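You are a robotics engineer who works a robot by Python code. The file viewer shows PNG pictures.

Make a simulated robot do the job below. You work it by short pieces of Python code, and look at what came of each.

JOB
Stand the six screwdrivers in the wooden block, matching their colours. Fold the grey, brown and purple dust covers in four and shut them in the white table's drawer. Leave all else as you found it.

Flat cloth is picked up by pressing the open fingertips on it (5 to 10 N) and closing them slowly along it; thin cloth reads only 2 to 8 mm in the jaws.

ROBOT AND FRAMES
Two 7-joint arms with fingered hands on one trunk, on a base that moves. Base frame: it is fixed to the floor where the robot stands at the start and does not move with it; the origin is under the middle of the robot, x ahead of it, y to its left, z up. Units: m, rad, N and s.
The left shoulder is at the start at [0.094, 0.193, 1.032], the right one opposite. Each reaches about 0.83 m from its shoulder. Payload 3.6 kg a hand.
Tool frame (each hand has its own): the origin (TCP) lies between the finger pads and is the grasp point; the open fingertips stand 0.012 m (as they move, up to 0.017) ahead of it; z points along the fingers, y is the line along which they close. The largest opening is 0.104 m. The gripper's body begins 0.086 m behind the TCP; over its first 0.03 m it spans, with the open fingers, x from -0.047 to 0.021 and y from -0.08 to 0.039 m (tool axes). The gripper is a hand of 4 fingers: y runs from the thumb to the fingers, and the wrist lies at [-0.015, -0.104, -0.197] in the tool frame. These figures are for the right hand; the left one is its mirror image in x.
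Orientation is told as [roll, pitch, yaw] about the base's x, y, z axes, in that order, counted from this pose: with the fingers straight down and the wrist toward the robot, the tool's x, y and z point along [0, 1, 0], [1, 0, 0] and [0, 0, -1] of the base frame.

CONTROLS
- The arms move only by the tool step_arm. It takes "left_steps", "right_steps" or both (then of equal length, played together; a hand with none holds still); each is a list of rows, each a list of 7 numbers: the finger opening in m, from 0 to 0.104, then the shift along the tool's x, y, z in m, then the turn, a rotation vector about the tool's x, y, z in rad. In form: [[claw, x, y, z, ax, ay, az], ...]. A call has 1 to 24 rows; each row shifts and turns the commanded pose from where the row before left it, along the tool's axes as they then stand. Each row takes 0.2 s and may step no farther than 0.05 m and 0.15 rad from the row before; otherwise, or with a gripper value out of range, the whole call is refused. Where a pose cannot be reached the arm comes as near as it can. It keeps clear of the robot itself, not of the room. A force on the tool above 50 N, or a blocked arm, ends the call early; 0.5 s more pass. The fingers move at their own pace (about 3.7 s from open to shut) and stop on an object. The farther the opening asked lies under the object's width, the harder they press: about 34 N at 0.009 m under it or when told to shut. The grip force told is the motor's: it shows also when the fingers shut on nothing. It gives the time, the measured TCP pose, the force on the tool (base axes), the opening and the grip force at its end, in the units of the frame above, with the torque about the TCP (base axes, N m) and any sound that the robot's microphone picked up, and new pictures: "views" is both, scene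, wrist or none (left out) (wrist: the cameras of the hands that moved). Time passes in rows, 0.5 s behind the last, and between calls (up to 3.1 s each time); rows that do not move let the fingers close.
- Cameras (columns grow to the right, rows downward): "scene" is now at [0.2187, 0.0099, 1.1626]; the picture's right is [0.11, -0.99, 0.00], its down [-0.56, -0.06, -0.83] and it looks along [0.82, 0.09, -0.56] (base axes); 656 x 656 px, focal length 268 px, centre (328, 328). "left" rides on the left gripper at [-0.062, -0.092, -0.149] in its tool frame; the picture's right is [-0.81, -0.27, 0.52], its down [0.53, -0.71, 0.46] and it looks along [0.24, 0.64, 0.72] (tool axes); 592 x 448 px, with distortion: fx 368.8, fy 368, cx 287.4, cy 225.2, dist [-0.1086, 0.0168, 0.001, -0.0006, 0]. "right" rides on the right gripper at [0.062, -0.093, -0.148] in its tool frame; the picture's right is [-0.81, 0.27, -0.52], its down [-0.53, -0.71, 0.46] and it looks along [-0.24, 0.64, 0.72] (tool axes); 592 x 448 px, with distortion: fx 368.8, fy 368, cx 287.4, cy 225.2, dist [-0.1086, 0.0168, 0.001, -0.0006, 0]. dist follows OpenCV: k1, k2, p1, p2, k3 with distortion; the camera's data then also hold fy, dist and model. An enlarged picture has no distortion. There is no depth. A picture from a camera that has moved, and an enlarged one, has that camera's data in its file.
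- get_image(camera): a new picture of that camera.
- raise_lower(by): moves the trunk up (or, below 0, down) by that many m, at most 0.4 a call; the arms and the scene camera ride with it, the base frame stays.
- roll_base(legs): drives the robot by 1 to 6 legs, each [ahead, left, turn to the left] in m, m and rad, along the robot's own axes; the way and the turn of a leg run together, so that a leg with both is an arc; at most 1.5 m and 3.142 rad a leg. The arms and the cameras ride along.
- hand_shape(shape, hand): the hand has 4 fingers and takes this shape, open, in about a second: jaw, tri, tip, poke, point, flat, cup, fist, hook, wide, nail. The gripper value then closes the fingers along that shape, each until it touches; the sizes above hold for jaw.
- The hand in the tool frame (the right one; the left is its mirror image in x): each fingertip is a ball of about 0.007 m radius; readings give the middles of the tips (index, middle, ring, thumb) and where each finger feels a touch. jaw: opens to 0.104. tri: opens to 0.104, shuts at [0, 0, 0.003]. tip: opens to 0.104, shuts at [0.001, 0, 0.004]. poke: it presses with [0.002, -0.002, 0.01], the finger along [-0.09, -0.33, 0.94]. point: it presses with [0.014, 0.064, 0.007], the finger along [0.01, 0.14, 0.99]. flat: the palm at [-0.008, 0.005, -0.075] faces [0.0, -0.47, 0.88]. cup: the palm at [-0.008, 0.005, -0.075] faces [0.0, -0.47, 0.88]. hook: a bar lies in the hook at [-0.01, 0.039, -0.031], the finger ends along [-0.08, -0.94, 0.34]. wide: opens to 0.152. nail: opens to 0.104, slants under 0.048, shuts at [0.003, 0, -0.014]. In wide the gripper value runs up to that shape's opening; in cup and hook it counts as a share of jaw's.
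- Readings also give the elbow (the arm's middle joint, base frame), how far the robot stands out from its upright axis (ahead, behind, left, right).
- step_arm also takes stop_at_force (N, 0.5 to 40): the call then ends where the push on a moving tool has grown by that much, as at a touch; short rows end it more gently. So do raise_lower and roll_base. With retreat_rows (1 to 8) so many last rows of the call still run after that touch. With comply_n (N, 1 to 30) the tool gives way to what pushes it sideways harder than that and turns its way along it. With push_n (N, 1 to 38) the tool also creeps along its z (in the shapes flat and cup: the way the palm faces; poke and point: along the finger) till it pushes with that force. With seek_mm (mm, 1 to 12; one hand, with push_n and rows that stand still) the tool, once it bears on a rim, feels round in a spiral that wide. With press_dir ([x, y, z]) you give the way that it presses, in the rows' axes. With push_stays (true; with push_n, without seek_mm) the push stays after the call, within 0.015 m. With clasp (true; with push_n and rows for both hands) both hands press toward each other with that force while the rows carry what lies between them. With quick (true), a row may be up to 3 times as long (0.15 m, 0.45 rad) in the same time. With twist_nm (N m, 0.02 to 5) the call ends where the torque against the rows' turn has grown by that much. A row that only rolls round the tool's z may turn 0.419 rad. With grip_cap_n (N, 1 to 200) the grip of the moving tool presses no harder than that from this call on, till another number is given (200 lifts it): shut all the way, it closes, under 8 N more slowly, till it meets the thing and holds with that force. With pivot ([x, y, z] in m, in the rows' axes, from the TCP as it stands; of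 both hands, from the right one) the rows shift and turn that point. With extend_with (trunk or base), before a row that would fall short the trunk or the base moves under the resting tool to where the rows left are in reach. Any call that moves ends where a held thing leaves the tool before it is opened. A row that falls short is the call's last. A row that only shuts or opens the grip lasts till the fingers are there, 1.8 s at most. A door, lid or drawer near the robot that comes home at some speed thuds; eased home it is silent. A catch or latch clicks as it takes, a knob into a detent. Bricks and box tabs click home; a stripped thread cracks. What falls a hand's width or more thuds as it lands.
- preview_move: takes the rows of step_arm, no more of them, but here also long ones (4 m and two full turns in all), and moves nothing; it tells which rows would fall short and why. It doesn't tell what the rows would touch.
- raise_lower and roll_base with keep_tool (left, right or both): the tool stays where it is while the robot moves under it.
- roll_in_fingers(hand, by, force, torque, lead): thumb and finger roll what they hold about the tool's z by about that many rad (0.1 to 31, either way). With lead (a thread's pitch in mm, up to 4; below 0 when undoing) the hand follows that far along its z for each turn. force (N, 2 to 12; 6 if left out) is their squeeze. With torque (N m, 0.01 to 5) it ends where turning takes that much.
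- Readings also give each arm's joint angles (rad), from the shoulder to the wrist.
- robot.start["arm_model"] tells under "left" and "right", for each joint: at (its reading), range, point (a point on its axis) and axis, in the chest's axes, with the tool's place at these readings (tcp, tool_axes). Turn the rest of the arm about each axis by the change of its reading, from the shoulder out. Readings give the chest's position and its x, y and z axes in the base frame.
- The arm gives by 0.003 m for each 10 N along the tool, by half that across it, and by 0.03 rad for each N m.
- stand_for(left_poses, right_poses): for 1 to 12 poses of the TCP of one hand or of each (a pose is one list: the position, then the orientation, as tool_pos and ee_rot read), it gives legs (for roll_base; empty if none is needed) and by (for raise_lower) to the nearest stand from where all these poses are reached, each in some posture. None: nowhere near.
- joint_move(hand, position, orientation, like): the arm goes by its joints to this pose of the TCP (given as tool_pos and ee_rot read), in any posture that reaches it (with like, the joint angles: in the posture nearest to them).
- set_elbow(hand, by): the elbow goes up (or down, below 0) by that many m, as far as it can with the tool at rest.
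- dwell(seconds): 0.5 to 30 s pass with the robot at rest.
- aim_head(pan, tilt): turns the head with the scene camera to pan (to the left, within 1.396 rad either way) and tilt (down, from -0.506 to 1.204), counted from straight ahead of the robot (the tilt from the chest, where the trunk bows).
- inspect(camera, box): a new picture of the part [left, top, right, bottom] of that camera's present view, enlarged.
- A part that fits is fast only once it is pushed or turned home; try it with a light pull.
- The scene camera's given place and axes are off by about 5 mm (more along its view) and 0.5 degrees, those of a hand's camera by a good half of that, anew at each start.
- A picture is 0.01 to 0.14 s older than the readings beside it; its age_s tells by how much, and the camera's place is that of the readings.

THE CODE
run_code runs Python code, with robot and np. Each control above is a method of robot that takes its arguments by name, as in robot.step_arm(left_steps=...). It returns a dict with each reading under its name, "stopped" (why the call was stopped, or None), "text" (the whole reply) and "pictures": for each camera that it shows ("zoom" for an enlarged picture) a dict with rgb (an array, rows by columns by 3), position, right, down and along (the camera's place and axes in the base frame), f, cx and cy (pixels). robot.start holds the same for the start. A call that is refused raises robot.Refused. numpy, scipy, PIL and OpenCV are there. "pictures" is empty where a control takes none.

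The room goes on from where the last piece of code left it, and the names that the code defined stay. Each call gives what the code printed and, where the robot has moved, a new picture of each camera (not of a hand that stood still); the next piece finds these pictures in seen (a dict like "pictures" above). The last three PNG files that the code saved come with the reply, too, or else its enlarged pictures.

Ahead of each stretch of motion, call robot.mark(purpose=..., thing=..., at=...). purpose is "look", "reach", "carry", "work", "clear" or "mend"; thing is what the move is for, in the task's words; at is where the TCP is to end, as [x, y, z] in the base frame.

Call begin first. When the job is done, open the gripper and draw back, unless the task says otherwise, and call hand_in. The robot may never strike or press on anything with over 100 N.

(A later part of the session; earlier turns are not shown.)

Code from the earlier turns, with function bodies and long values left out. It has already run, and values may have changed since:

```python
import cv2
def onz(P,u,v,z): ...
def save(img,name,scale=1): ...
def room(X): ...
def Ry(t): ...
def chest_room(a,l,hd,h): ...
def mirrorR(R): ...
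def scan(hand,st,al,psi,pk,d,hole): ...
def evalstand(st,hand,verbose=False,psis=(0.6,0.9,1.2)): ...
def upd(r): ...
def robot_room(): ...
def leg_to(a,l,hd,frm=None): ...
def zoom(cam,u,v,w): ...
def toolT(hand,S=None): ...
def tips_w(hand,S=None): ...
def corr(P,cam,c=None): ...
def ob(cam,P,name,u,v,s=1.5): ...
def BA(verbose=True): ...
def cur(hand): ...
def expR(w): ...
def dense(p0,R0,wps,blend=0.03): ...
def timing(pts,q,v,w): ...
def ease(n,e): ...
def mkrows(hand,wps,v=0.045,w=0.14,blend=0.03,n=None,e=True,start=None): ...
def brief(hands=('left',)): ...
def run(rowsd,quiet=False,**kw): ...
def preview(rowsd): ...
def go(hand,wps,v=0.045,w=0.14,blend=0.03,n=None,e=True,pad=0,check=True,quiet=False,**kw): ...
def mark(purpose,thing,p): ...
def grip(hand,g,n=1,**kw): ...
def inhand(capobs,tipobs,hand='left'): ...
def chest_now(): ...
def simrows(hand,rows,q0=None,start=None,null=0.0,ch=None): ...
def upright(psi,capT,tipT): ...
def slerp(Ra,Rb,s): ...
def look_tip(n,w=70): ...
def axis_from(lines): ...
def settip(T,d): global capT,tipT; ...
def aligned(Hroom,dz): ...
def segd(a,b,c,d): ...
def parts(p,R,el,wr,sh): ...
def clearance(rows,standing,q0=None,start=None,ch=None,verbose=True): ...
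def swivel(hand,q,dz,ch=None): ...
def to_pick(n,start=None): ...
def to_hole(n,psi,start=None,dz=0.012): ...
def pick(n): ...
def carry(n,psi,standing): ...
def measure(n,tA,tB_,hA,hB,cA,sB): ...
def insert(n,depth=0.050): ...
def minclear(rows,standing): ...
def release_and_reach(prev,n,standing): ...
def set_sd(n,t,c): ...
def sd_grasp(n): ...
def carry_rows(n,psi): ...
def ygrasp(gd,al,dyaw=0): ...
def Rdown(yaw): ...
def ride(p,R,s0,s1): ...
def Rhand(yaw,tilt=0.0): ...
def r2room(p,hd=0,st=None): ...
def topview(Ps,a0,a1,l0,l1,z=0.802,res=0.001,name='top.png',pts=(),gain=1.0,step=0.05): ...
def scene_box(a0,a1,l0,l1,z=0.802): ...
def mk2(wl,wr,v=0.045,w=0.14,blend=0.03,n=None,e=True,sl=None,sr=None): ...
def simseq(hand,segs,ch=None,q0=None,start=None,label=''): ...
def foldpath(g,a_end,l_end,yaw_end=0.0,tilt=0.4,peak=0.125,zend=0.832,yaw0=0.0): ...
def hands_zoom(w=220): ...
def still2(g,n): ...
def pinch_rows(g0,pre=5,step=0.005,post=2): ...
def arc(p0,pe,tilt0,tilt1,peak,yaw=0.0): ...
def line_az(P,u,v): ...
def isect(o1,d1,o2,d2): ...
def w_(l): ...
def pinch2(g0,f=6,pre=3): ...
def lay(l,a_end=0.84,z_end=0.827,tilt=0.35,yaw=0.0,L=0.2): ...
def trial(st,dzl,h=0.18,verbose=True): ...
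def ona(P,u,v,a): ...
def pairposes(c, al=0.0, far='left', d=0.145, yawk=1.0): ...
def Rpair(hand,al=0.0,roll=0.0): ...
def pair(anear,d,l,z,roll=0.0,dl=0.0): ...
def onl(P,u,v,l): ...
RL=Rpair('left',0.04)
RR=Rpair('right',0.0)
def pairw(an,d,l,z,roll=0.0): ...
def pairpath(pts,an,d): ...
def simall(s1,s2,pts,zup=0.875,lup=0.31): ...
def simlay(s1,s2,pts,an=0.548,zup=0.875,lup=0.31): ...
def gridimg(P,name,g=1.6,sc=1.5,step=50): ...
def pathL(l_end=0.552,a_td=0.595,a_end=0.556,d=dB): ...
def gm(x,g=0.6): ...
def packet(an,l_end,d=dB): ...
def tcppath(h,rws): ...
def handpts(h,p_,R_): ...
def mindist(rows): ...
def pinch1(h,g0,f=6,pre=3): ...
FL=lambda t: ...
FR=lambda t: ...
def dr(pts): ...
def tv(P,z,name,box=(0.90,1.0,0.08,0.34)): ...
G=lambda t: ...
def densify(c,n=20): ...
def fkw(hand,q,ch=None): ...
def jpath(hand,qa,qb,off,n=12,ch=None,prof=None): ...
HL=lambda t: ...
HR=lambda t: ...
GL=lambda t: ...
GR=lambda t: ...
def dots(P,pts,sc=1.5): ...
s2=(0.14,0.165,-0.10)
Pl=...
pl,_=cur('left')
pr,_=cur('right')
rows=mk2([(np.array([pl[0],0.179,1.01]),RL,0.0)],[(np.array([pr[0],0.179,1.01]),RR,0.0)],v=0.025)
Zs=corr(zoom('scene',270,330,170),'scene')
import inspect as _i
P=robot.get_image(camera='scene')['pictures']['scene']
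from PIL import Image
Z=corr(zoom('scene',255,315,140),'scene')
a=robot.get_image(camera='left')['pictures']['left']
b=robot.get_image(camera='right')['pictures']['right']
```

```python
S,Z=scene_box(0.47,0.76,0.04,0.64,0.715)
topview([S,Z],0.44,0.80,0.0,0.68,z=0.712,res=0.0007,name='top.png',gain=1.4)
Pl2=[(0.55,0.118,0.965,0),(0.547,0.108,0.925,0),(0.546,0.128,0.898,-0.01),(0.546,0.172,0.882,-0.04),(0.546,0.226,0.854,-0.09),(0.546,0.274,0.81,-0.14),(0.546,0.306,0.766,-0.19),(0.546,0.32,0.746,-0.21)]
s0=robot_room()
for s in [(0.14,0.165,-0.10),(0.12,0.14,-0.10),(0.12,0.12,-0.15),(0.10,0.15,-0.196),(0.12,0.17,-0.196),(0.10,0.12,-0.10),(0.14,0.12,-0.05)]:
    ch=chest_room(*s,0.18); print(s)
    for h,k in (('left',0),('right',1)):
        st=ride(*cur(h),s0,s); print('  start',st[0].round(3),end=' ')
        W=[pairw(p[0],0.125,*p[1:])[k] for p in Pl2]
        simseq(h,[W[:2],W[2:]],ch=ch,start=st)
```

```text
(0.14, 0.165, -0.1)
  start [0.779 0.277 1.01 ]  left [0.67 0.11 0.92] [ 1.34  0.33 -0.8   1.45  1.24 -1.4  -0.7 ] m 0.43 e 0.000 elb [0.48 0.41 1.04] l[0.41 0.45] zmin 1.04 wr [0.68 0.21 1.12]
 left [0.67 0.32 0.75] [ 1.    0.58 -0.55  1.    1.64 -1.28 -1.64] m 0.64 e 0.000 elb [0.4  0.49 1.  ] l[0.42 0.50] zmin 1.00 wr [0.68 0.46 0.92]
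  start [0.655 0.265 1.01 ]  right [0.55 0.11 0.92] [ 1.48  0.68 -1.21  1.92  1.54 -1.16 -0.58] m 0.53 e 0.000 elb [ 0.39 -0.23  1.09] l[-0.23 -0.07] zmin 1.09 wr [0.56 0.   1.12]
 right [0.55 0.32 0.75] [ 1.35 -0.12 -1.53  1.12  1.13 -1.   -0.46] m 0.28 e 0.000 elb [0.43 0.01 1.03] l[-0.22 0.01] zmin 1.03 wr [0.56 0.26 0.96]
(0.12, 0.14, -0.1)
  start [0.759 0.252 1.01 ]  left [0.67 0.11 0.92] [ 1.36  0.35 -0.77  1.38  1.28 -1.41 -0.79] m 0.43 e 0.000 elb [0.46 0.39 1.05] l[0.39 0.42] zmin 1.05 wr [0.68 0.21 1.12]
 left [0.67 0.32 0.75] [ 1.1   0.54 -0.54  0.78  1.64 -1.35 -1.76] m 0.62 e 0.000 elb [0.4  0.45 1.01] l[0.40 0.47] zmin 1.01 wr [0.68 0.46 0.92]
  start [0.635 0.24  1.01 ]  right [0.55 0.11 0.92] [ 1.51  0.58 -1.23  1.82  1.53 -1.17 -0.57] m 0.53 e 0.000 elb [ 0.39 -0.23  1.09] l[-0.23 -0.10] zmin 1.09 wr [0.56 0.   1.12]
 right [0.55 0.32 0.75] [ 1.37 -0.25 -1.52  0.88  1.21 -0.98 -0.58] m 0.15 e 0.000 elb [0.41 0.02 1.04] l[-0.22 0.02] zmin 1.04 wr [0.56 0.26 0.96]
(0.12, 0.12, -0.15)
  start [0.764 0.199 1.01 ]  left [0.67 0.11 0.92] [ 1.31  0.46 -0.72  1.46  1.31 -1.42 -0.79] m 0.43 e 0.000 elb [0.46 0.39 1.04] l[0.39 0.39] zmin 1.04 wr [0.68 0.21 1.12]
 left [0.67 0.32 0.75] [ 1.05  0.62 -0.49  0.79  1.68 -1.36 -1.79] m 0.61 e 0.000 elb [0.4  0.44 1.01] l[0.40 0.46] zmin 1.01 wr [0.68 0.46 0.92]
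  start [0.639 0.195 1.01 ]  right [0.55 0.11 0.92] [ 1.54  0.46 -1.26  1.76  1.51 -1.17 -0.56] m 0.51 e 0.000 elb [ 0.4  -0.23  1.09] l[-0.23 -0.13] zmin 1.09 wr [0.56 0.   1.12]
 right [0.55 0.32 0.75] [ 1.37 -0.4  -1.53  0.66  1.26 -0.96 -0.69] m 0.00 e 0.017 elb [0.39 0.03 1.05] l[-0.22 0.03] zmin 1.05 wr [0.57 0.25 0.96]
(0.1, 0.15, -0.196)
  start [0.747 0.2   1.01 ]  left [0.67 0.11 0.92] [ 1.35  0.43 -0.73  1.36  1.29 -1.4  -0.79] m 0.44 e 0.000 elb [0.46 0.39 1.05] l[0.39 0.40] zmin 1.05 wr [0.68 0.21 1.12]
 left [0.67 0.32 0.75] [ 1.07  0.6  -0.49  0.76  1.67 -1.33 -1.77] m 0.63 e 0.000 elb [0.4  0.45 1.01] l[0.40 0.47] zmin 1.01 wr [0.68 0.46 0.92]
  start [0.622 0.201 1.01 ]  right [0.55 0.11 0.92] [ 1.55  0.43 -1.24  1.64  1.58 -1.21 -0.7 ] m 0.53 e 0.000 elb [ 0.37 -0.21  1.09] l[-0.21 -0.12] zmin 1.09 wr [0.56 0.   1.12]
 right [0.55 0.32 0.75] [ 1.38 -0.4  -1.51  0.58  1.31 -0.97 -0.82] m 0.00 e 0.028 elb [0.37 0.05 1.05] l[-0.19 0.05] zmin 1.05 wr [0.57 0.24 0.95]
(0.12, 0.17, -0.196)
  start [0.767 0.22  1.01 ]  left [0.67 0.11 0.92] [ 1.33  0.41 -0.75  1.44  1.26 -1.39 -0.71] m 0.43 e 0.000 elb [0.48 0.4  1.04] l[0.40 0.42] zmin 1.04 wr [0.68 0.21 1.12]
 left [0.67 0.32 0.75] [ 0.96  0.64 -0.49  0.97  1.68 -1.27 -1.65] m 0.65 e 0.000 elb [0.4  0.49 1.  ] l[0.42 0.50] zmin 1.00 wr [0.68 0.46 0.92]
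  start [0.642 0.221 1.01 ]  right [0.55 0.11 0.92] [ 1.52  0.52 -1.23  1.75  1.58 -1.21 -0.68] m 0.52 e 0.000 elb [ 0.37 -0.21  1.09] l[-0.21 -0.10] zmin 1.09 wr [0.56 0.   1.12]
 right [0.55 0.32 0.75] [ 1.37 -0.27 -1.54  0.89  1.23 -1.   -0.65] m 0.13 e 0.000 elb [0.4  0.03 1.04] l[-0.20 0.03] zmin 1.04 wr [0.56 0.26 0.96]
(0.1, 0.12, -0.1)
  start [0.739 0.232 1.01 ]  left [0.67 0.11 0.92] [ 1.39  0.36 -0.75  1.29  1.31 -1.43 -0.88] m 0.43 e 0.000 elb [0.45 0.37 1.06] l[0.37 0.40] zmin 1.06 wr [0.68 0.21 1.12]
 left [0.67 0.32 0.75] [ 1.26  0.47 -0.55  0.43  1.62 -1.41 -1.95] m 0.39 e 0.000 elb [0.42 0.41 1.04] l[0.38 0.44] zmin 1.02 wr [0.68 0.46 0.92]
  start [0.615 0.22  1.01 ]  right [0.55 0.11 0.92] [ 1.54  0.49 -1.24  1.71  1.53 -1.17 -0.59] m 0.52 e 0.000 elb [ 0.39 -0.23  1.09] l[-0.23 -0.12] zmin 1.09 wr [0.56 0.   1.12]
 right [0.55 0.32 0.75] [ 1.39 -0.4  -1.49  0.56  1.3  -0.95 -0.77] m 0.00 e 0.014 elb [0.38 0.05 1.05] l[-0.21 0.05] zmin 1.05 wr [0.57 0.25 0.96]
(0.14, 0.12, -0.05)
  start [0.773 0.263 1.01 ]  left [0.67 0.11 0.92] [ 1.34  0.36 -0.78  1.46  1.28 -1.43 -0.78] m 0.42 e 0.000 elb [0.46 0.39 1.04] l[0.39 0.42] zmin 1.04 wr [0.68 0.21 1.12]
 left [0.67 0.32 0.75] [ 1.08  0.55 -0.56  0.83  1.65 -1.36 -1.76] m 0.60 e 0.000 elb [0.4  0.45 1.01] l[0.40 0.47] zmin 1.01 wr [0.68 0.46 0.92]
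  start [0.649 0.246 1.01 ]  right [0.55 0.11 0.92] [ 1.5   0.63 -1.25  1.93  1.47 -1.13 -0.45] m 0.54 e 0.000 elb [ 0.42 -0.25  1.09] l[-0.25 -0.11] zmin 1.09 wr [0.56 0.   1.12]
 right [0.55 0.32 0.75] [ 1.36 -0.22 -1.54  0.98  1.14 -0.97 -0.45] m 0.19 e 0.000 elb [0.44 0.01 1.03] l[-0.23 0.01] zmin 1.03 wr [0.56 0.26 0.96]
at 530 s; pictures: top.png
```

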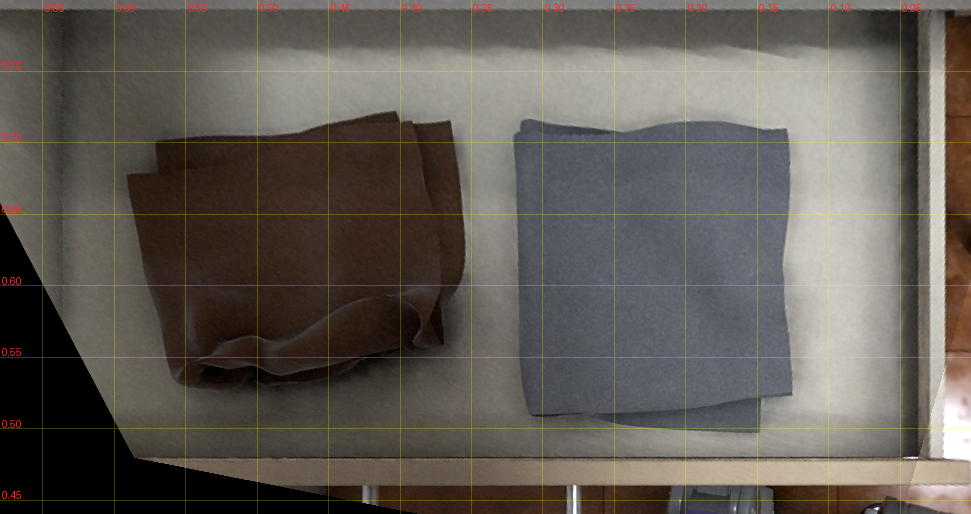

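```python
Pl2=[(0.55,0.112,0.965,0),(0.547,0.102,0.925,0),(0.546,0.122,0.898,-0.01),(0.546,0.166,0.882,-0.04),(0.546,0.22,0.854,-0.09),(0.546,0.268,0.81,-0.14),(0.546,0.30,0.766,-0.19),(0.546,0.312,0.746,-0.21)]
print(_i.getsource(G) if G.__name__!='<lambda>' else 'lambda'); 
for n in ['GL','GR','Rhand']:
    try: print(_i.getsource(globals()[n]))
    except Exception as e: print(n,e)
for s in [(0.14,0.18,-0.15),(0.16,0.17,-0.196),(0.17,0.18,-0.196),(0.16,0.19,-0.15),(0.16,0.2,-0.12)]:
    ch=chest_room(*s,0.18); print(s)
    for h,k in (('left',0),('right',1)):
        st=ride(*cur(h),s0,s); print('  start',st[0].round(3),end=' ')
        W=[pairw(p[0],0.125,*p[1:])[k] for p in Pl2]
        q,st=simseq(h,[W[:2],W[2:]],ch=ch,start=st)
        up=[(st[0]-0.045*st[1][:,2],st[1]),(np.array([st[0][0]-0.02,st[0][1]+0.02,0.86]),st[1])]
        q,st=simseq(h,[up],ch=ch,q0=q,start=st)
        if h=='left':
            GG=lambda t:Ry(-t)@Rhand(-1.57); l=0.48
            simseq(h,[[(np.array([0.49,0.43,0.86]),GG(0.2)),(np.array([0.41,l,0.835]),GG(0.45)),(np.array([0.402,l,0.775]),GG(0.5)),(np.array([0.412,l,0.728]),GG(0.55))],[(np.array([0.44,l,0.726]),GG(0.56)),(np.array([0.62,l,0.722]),GG(0.8)),(np.array([0.755,l,0.721]),GG(0.82))]],ch=ch,q0=q,start=st,label='   push')
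```

```text
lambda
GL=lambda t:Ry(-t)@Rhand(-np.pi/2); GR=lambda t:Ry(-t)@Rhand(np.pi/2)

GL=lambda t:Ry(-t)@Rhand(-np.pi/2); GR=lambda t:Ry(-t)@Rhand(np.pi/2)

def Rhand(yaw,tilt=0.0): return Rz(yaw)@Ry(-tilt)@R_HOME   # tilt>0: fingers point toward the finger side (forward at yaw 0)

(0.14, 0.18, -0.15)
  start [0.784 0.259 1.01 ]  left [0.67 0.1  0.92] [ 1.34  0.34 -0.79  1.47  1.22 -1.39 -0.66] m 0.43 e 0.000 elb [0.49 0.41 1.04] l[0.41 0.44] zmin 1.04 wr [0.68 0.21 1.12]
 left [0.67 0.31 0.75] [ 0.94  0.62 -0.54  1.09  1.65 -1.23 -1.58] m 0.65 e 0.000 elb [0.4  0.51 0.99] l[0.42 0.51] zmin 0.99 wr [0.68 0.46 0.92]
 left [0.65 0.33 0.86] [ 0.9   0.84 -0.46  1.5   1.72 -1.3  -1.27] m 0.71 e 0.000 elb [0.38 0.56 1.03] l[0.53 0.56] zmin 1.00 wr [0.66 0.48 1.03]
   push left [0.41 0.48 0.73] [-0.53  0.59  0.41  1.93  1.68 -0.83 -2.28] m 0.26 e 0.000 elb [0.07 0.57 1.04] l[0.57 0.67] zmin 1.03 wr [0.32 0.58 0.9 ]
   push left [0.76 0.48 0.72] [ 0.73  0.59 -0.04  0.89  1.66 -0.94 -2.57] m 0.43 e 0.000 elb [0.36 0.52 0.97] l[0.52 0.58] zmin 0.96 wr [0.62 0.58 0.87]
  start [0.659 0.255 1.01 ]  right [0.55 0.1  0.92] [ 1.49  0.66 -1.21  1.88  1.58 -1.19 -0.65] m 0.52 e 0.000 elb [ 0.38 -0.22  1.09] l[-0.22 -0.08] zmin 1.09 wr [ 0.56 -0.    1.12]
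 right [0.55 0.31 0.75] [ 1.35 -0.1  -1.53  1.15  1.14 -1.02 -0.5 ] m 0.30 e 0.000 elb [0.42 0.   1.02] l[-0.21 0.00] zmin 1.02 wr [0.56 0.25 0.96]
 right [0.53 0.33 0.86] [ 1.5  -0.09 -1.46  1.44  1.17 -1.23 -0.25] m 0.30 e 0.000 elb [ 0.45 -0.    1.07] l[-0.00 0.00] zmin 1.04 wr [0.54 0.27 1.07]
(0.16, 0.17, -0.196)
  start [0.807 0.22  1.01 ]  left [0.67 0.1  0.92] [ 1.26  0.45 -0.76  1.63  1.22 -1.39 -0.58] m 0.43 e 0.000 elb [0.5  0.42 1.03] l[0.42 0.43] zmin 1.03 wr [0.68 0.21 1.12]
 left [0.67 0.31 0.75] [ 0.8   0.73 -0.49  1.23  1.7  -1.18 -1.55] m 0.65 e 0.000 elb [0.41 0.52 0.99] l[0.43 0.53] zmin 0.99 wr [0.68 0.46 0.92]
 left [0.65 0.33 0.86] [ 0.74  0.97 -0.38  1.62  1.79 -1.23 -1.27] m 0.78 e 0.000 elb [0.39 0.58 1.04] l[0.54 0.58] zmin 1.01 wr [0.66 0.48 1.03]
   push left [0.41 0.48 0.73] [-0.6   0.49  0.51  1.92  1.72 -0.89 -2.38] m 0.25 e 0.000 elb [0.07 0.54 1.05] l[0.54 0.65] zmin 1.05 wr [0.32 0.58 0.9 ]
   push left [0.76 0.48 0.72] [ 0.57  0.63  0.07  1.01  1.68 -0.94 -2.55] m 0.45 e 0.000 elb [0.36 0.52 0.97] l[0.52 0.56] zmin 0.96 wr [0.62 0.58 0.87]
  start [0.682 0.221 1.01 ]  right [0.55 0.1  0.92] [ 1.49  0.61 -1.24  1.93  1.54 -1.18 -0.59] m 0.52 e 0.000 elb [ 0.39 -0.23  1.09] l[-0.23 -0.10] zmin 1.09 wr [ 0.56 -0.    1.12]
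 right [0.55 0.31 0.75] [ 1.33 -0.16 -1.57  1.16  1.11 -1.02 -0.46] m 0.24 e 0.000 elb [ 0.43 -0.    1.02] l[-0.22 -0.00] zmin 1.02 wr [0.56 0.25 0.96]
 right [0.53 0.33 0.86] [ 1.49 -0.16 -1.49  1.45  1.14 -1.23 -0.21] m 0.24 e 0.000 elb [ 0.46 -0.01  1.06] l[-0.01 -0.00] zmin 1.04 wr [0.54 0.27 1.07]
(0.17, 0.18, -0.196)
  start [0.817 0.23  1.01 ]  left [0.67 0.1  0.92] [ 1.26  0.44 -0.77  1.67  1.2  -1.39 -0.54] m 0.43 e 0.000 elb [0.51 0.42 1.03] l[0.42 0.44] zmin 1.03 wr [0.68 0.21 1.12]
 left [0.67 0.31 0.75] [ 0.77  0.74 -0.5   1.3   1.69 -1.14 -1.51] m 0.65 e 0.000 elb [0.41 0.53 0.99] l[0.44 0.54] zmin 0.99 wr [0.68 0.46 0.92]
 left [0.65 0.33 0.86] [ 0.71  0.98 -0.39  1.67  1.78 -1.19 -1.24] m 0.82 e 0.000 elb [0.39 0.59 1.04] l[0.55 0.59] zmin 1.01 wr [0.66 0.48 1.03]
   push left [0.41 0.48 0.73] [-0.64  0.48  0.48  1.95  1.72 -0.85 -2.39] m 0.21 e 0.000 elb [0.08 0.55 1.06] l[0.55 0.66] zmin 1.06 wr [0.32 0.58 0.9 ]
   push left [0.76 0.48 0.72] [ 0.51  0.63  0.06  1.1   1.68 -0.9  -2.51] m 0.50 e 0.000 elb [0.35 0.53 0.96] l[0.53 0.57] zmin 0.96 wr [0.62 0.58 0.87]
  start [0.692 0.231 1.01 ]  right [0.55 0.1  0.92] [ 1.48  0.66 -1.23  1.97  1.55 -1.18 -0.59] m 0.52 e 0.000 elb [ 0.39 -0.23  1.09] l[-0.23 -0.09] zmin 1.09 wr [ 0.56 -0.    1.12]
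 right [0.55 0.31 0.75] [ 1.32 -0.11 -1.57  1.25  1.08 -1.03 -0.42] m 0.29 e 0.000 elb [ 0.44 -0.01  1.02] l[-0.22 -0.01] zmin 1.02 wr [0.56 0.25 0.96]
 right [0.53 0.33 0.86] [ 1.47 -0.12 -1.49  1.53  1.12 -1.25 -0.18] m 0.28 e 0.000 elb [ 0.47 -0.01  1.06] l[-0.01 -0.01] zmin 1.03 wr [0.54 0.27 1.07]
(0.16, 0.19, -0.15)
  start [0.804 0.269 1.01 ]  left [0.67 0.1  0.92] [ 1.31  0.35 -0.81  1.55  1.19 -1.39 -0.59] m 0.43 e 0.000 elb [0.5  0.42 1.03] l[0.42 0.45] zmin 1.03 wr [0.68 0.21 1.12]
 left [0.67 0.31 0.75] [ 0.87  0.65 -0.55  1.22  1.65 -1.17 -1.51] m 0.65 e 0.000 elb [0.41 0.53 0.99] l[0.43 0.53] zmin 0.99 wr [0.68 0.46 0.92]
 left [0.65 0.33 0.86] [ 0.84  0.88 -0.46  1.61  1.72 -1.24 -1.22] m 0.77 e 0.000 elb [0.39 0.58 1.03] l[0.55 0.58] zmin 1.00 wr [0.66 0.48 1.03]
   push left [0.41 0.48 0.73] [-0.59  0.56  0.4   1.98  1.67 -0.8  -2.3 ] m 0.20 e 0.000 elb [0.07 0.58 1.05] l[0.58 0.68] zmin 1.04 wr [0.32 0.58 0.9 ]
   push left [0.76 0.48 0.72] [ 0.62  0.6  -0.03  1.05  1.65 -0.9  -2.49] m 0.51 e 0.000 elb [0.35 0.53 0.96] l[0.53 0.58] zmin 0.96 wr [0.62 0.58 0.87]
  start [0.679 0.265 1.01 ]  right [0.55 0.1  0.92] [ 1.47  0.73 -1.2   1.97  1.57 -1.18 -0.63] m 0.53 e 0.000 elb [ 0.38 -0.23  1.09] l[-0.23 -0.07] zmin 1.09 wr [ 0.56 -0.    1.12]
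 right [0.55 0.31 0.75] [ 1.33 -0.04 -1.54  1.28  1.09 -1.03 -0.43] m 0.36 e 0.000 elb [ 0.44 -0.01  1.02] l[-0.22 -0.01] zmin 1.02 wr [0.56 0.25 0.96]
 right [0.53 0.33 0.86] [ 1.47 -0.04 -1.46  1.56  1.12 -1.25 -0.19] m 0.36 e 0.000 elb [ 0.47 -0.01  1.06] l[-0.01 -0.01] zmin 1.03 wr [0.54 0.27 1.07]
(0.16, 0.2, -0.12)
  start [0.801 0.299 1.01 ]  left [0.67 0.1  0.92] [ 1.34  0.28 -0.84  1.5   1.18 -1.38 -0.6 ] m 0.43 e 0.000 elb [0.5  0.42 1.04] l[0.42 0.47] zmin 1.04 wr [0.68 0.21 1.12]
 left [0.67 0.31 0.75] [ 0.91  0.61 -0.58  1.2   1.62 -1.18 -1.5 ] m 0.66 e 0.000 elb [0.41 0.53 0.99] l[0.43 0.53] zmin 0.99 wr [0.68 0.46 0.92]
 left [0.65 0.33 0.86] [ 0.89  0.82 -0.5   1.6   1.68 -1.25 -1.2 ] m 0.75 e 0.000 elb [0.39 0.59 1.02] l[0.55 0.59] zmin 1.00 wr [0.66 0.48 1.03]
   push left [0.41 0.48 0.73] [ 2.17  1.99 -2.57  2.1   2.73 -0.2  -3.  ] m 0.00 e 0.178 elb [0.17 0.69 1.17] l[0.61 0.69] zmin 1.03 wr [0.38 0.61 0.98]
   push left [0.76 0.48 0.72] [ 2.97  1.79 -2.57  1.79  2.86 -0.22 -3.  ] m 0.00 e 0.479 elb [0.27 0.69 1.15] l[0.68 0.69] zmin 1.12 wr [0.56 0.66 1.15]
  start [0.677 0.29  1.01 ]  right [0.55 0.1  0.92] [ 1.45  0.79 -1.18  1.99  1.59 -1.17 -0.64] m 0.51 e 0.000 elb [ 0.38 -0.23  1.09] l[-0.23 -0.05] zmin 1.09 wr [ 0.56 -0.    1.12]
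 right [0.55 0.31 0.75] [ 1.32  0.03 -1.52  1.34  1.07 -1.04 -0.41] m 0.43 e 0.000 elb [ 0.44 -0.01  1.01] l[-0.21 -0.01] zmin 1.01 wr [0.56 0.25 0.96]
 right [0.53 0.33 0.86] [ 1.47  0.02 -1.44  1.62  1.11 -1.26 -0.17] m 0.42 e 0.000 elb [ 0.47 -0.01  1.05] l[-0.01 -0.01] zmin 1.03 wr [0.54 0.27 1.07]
at 530 s; pictures: none, as the robot has not moved
```

```python
mark('carry','purple dust cover',[0.546,0.312,0.746])
r=upd(robot.roll_base(legs=[leg_to(0.157,0.168,-0.196)])); print(r['stopped'],robot_room()); brief(('left','right'))
wl,wr=pairpath([(0.0,0.135,1.0,0)],0.58,0.125)
W=[pairw(0.585,0.125,0.14,1.003,0),pairw(0.55,0.125,0.108,0.975,0),pairw(0.546,0.125,0.102,0.928,0)]
rows=mk2([w[0] for w in W],[w[1] for w in W],v=0.022,blend=0.03)
print(len(rows['left']),preview(rows),mindist(rows))
if preview(rows):
    run(rows)
    S,Z=scene_box(0.47,0.76,0.0,0.36,0.78); save(np.clip(Z['rgb']*1.4,0,255).astype(np.uint8),'z1.png')
```

```text
None [ 0.1661  0.1703 -0.198 ]
left p [0.8068 0.2158 1.0096] rpy [ 0.037 -0.002 -1.574] F [-0.3  0.4 -0.1] w 0.0 gf 33.7 q [1.607, 0.464, -0.654, 0.983, 1.407, -1.588, -1.059] elb [0.55 0.41 1.13]
right p [0.6819 0.217  1.0098] rpy [0.    0.    1.564] F [ 0.   0.8 -0.6] w 0.0 gf 33.5 q [1.763, 0.047, -1.204, 1.164, 1.642, -1.309, -0.737] elb [ 0.49 -0.08  1.15]
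Traceback (most recent call last):
  File "code200", line 3, in <module>
    wl,wr=pairpath([(0.0,0.135,1.0,0)],0.58,0.125)
          ~~~~~~~~^^^^^^^^^^^^^^^^^^^^^^^^^^^^^^^^
  File "code102", line 6, in pairpath
    W=[pairw(an,d,*p) for p in pts]; return [w[0] for w in W],[w[1] for w in W]
       ~~~~~^^^^^^^^^
TypeError: pairw() takes from 4 to 5 positional arguments but 6 were given
at 532 s; pictures: scene, right, left
```

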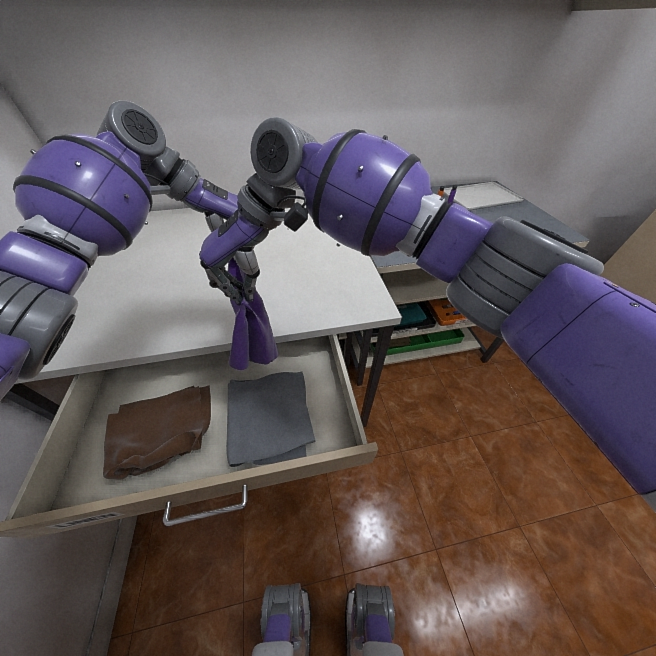

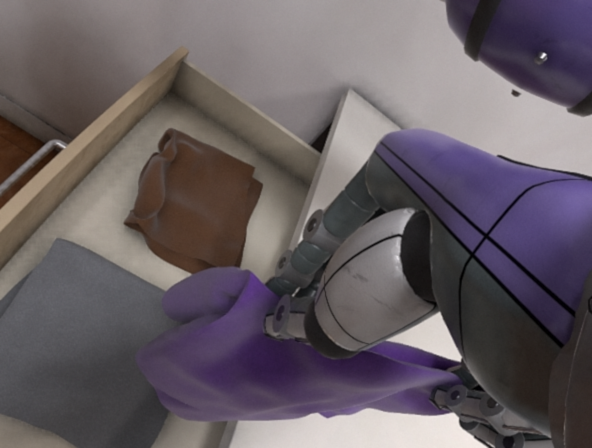

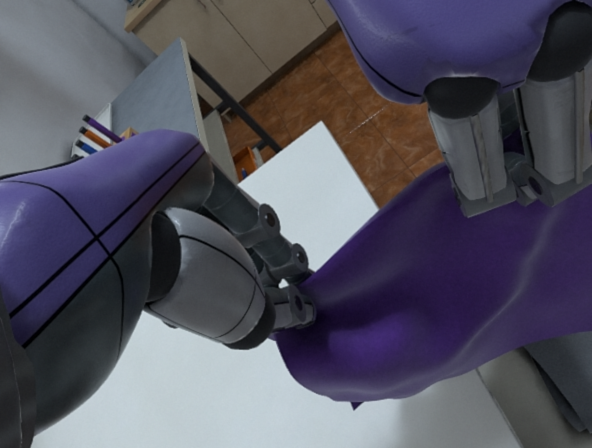

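```python
W=[pairw(0.585,0.125,0.142,1.003,0),pairw(0.55,0.125,0.112,0.975,0),pairw(0.546,0.125,0.106,0.928,0)]
rows=mk2([w[0] for w in W],[w[1] for w in W],v=0.022,blend=0.03)
ok=preview(rows); print(len(rows['left']),ok,mindist(rows))
if ok:
    run(rows)
    S,Z=scene_box(0.47,0.76,0.0,0.36,0.78); save(np.clip(Z['rgb']*1.4,0,255).astype(np.uint8),'z1.png')
```

```text
12 True [0.095, 0.095, 0.095, 0.095, 0.095, 0.095, 0.095, 0.095, 0.095, 0.095, 0.095, 0.095]
left p [0.6712 0.106  0.9278] rpy [ 0.037 -0.002 -1.574] F [-0.1  0.3 -0.1] w 0.0 gf 33.1 q [1.243, 0.464, -0.74, 1.653, 1.225, -1.405, -0.585] elb [0.5  0.42 1.03]
right p [0.5474 0.1056 0.9286] rpy [-0.004 -0.002  1.573] F [0.3 0.8 0.1] w 0.0 gf 34.3 q [1.482, 0.6, -1.23, 1.93, 1.532, -1.189, -0.585] elb [ 0.39 -0.23  1.09]
at 537 s; pictures: scene, right, left, z1.png
```

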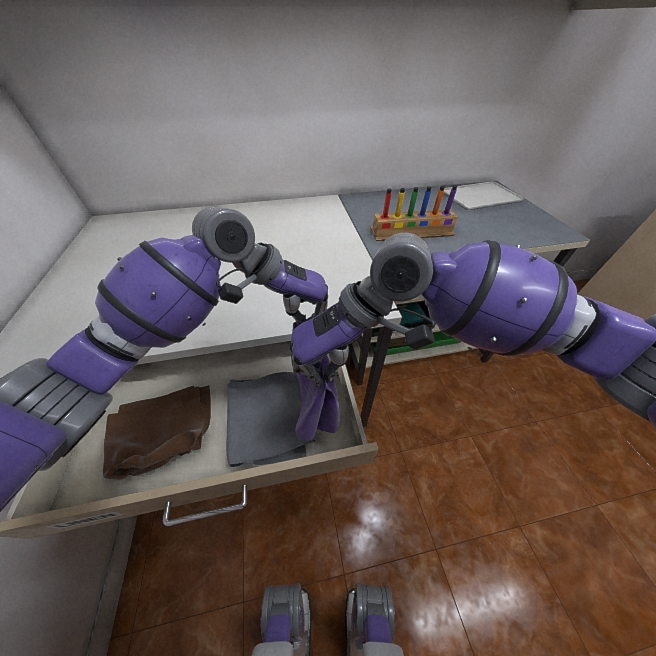

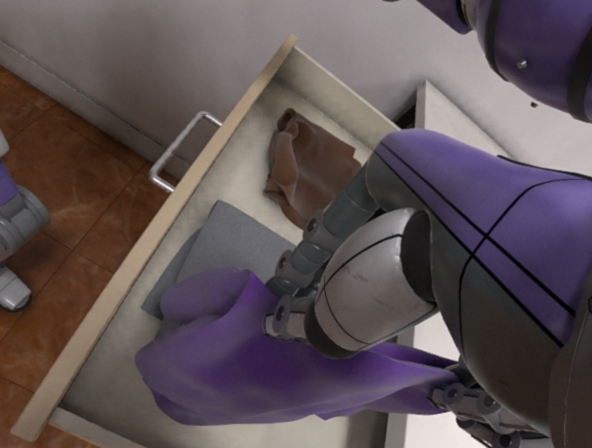

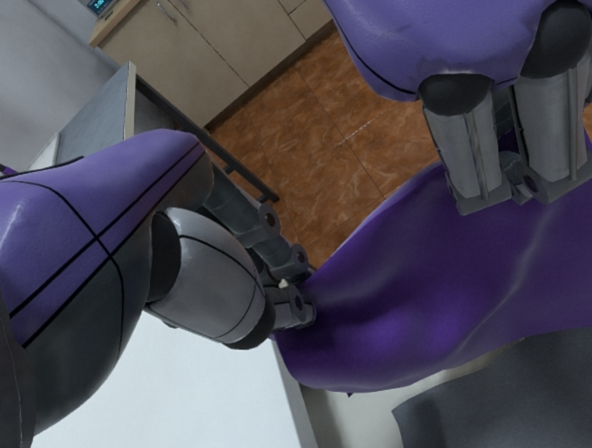

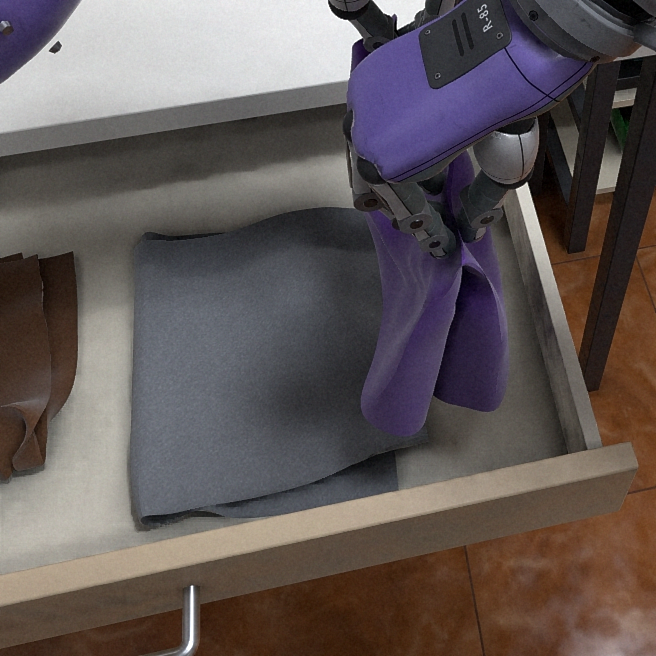

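```python
for uv in [(362,410),(372,430),(405,436),(426,428),(436,400),(470,410),(500,408)]:
    print(uv,[np.round(room(onz(Z,*uv,z)),3) for z in (0.745,0.755,0.765)])
Lc=corr(seen['left'],'left'); Rc=corr(seen['right'],'right')
for uv in [(350,396),(430,380),(500,345),(590,330)]: print('L',uv,np.round(room(onz(Lc,*uv,0.755)),3))
for uv in [(160,305),(135,355),(170,415),(325,418)]: print('R',uv,np.round(room(onz(Rc,*uv,0.755)),3))
a=zoom('left',420,330,340); b=zoom('right',260,340,300); save(np.clip(np.hstack([a['rgb'],b['rgb']])*1.5,0,255).astype(np.uint8),'hands.png')
```

```text
(362, 410) [array([0.536, 0.164, 0.745]), array([0.533, 0.164, 0.755]), array([0.529, 0.163, 0.765])]
(372, 430) [array([0.523, 0.16 , 0.745]), array([0.519, 0.159, 0.755]), array([0.516, 0.159, 0.765])]
(405, 436) [array([0.515, 0.14 , 0.745]), array([0.512, 0.14 , 0.755]), array([0.508, 0.14 , 0.765])]
(426, 428) [array([0.517, 0.126, 0.745]), array([0.514, 0.127, 0.755]), array([0.511, 0.127, 0.765])]
(436, 400) [array([0.533, 0.117, 0.745]), array([0.53 , 0.118, 0.755]), array([0.526, 0.118, 0.765])]
(470, 410) [array([0.523, 0.097, 0.745]), array([0.519, 0.098, 0.755]), array([0.516, 0.099, 0.765])]
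(500, 408) [array([0.52 , 0.079, 0.745]), array([0.517, 0.08 , 0.755]), array([0.513, 0.081, 0.765])]
L (350, 396) [0.727 0.115 0.755]
L (430, 380) [0.659 0.133 0.755]
L (500, 345) [0.599 0.134 0.755]
L (590, 330) [0.541 0.154 0.755]
R (160, 305) [0.508 0.14  0.755]
R (135, 355) [0.51  0.093 0.755]
R (170, 415) [0.556 0.064 0.755]
R (325, 418) [0.698 0.116 0.755]
at 537 s; pictures: hands.png
```

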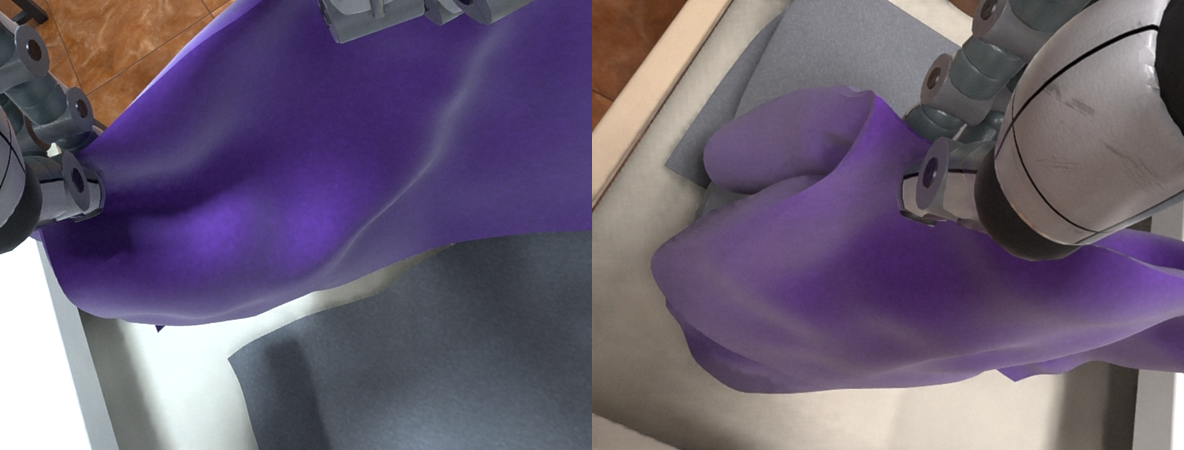

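```python
Pl3=[(0.546,0.106,0.899,0),(0.547,0.122,0.882,-0.01),(0.548,0.162,0.874,-0.04),(0.549,0.211,0.853,-0.09),(0.55,0.261,0.815,-0.14),(0.55,0.301,0.772,-0.19),(0.55,0.325,0.747,-0.21)]
W=[pairw(p[0],0.125,*p[1:]) for p in Pl3]
rows=mk2([w[0] for w in W],[w[1] for w in W],v=0.017,blend=0.02)
ok=preview(rows); print(len(rows['left']),ok)
if ok:
    run(rows)
    S,Z=scene_box(0.47,0.76,0.08,0.42,0.73); save(np.clip(Z['rgb']*1.4,0,255).astype(np.uint8),'z1.png')
```

```text
20 True
left p [0.6752 0.3253 0.7474] rpy [ 0.044 -0.208 -1.567] F [-0.2  0.3 -0.2] w 0.0 gf 33.9 q [0.784, 0.724, -0.44, 1.197, 1.691, -1.21, -1.581] elb [0.41 0.52 1.  ]
right p [0.5494 0.3251 0.7461] rpy [0.    0.213 1.573] F [0.  0.4 0.3] w 0.0 gf 33.7 q [1.3, -0.218, -1.546, 1.079, 1.094, -1.026, -0.499] elb [0.43 0.02 1.02]
at 542 s; pictures: scene, right, left, z1.png
```

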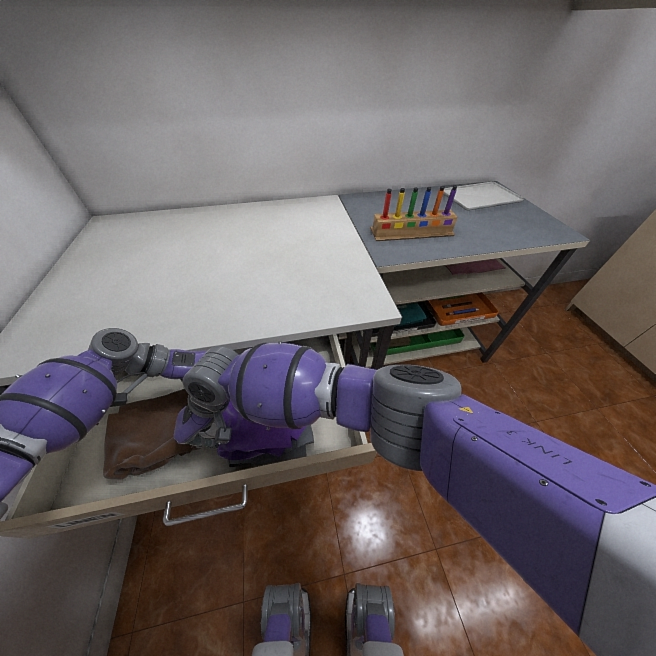

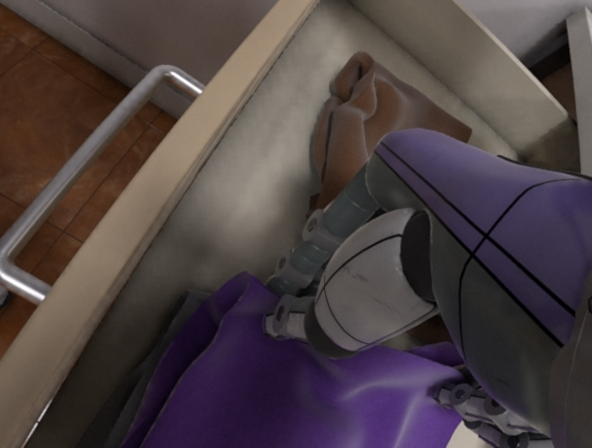

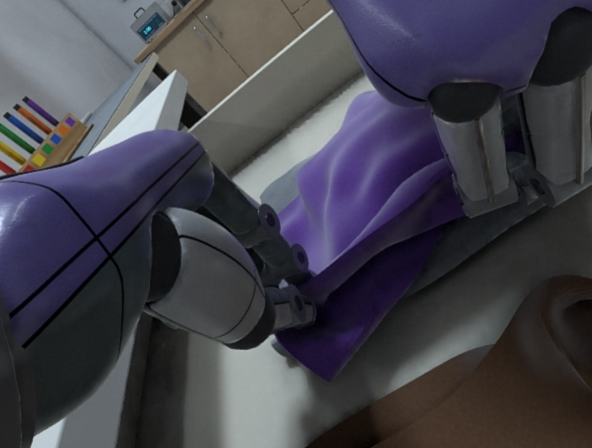

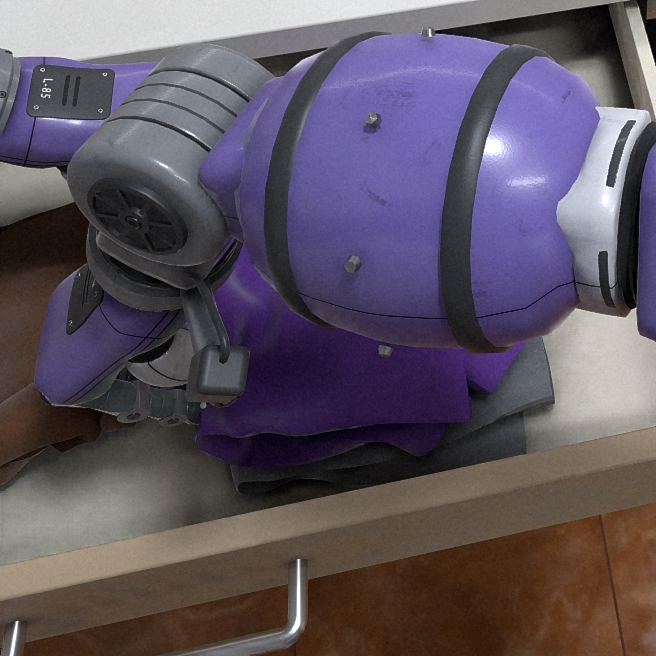

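```python
Lc=corr(robot.get_image(camera='left')['pictures']['left'],'left'); Rc=corr(robot.get_image(camera='right')['pictures']['right'],'right')
a=corr(zoom('left',370,235,400),'left'); save(np.clip(cv2.resize(a['rgb'],None,fx=1.8,fy=1.8,interpolation=cv2.INTER_CUBIC)*2.0,0,255).astype(np.uint8),'lz.png')
Z2=corr(zoom('scene',268,440,100),'scene'); save(np.clip(cv2.resize(Z2['rgb'],None,fx=1.5,fy=1.5,interpolation=cv2.INTER_CUBIC)*1.9,0,255).astype(np.uint8),'z1.png')
topview([Lc],0.48,0.78,0.08,0.42,z=0.718,res=0.0005,name='top.png',gain=2.0)
for uv in [(330,381),(275,345),(410,290),(445,228),(370,92),(300,165),(278,213)]: print(uv,[np.round(room(onz(Lc,*uv,z)),3) for z in (0.705,0.72,0.735)])
```

```text
(330, 381) [array([0.685, 0.351, 0.705]), array([0.678, 0.359, 0.72 ]), array([0.671, 0.368, 0.735])]
(275, 345) [array([0.716, 0.313, 0.705]), array([0.706, 0.325, 0.72 ]), array([0.695, 0.337, 0.735])]
(410, 290) [array([0.627, 0.326, 0.705]), array([0.625, 0.337, 0.72 ]), array([0.623, 0.348, 0.735])]
(445, 228) [array([0.594, 0.303, 0.705]), array([0.595, 0.316, 0.72 ]), array([0.596, 0.329, 0.735])]
(370, 92) [array([0.572, 0.118, 0.705]), array([0.575, 0.148, 0.72 ]), array([0.578, 0.178, 0.735])]
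(300, 165) [array([0.661, 0.151, 0.705]), array([0.656, 0.178, 0.72 ]), array([0.651, 0.204, 0.735])]
(278, 213) [array([0.694, 0.194, 0.705]), array([0.686, 0.217, 0.72 ]), array([0.678, 0.24 , 0.735])]
at 542 s; pictures: lz.png, z1.png, top.png
```

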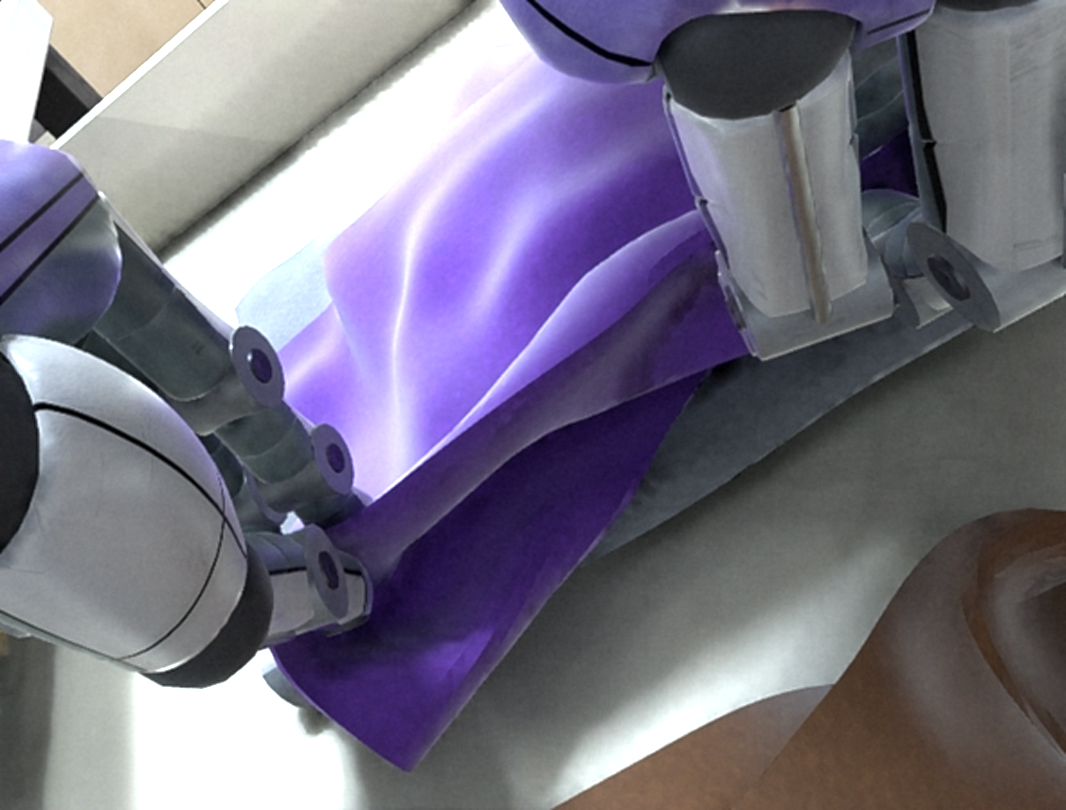

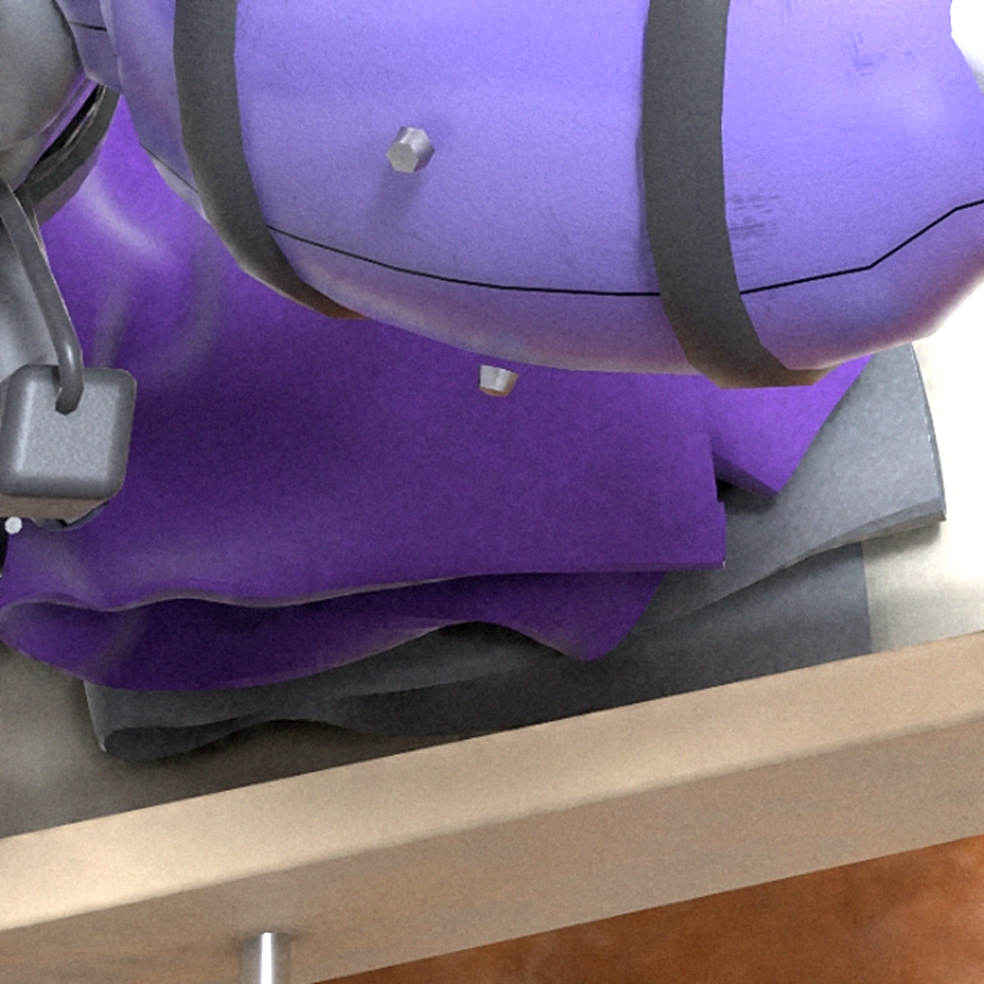

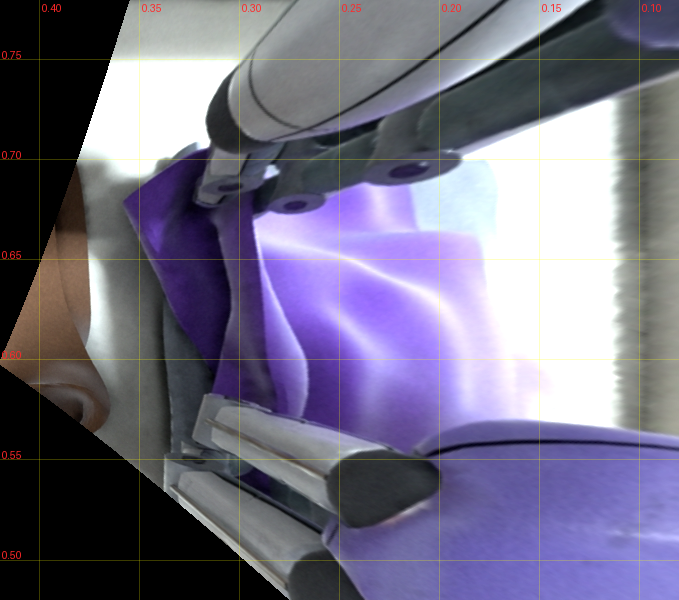

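```python
for nm,uv,z in [('top corner',(725,565),0.728),('2nd corner',(775,492),0.72),('2nd far',(868,357),0.72),('bottom corner',(590,658),0.718),('bottom edge',(660,575),0.718),('spine near',(0,635),0.735),('grey top corner',(945,518),0.71),('grey bottom corner',(872,650),0.70),('grey spine',(105,750),0.705)]:
    print(nm,np.round(room(onz(Z2,uv[0]/1.5,uv[1]/1.5,z)),3))
S=corr(robot.get_image(camera='scene')['pictures']['scene'],'scene')
topview([S,Z2],0.46,0.66,0.08,0.40,z=0.72,res=0.0004,name='top.png',gain=1.8)
b=corr(zoom('right',260,350,360),'right'); save(np.clip(cv2.resize(b['rgb'],None,fx=1.8,fy=1.8,interpolation=cv2.INTER_CUBIC)*1.8,0,255).astype(np.uint8),'rz.png')
a=corr(zoom('left',330,160,200),'left'); save(np.clip(cv2.resize(a['rgb'],None,fx=1.6,fy=1.6,interpolation=cv2.INTER_CUBIC)*1.15,0,255).astype(np.uint8),'lz.png')
```

```text
top corner [0.514 0.177 0.728]
2nd corner [0.529 0.165 0.72 ]
2nd far [0.555 0.141 0.72 ]
bottom corner [0.504 0.208 0.718]
bottom edge [0.518 0.192 0.718]
spine near [0.527 0.326 0.735]
grey top corner [0.52  0.129 0.71 ]
grey bottom corner [0.499 0.149 0.7  ]
grey spine [0.51  0.312 0.705]
at 542 s; pictures: top.png, rz.png, lz.png
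```

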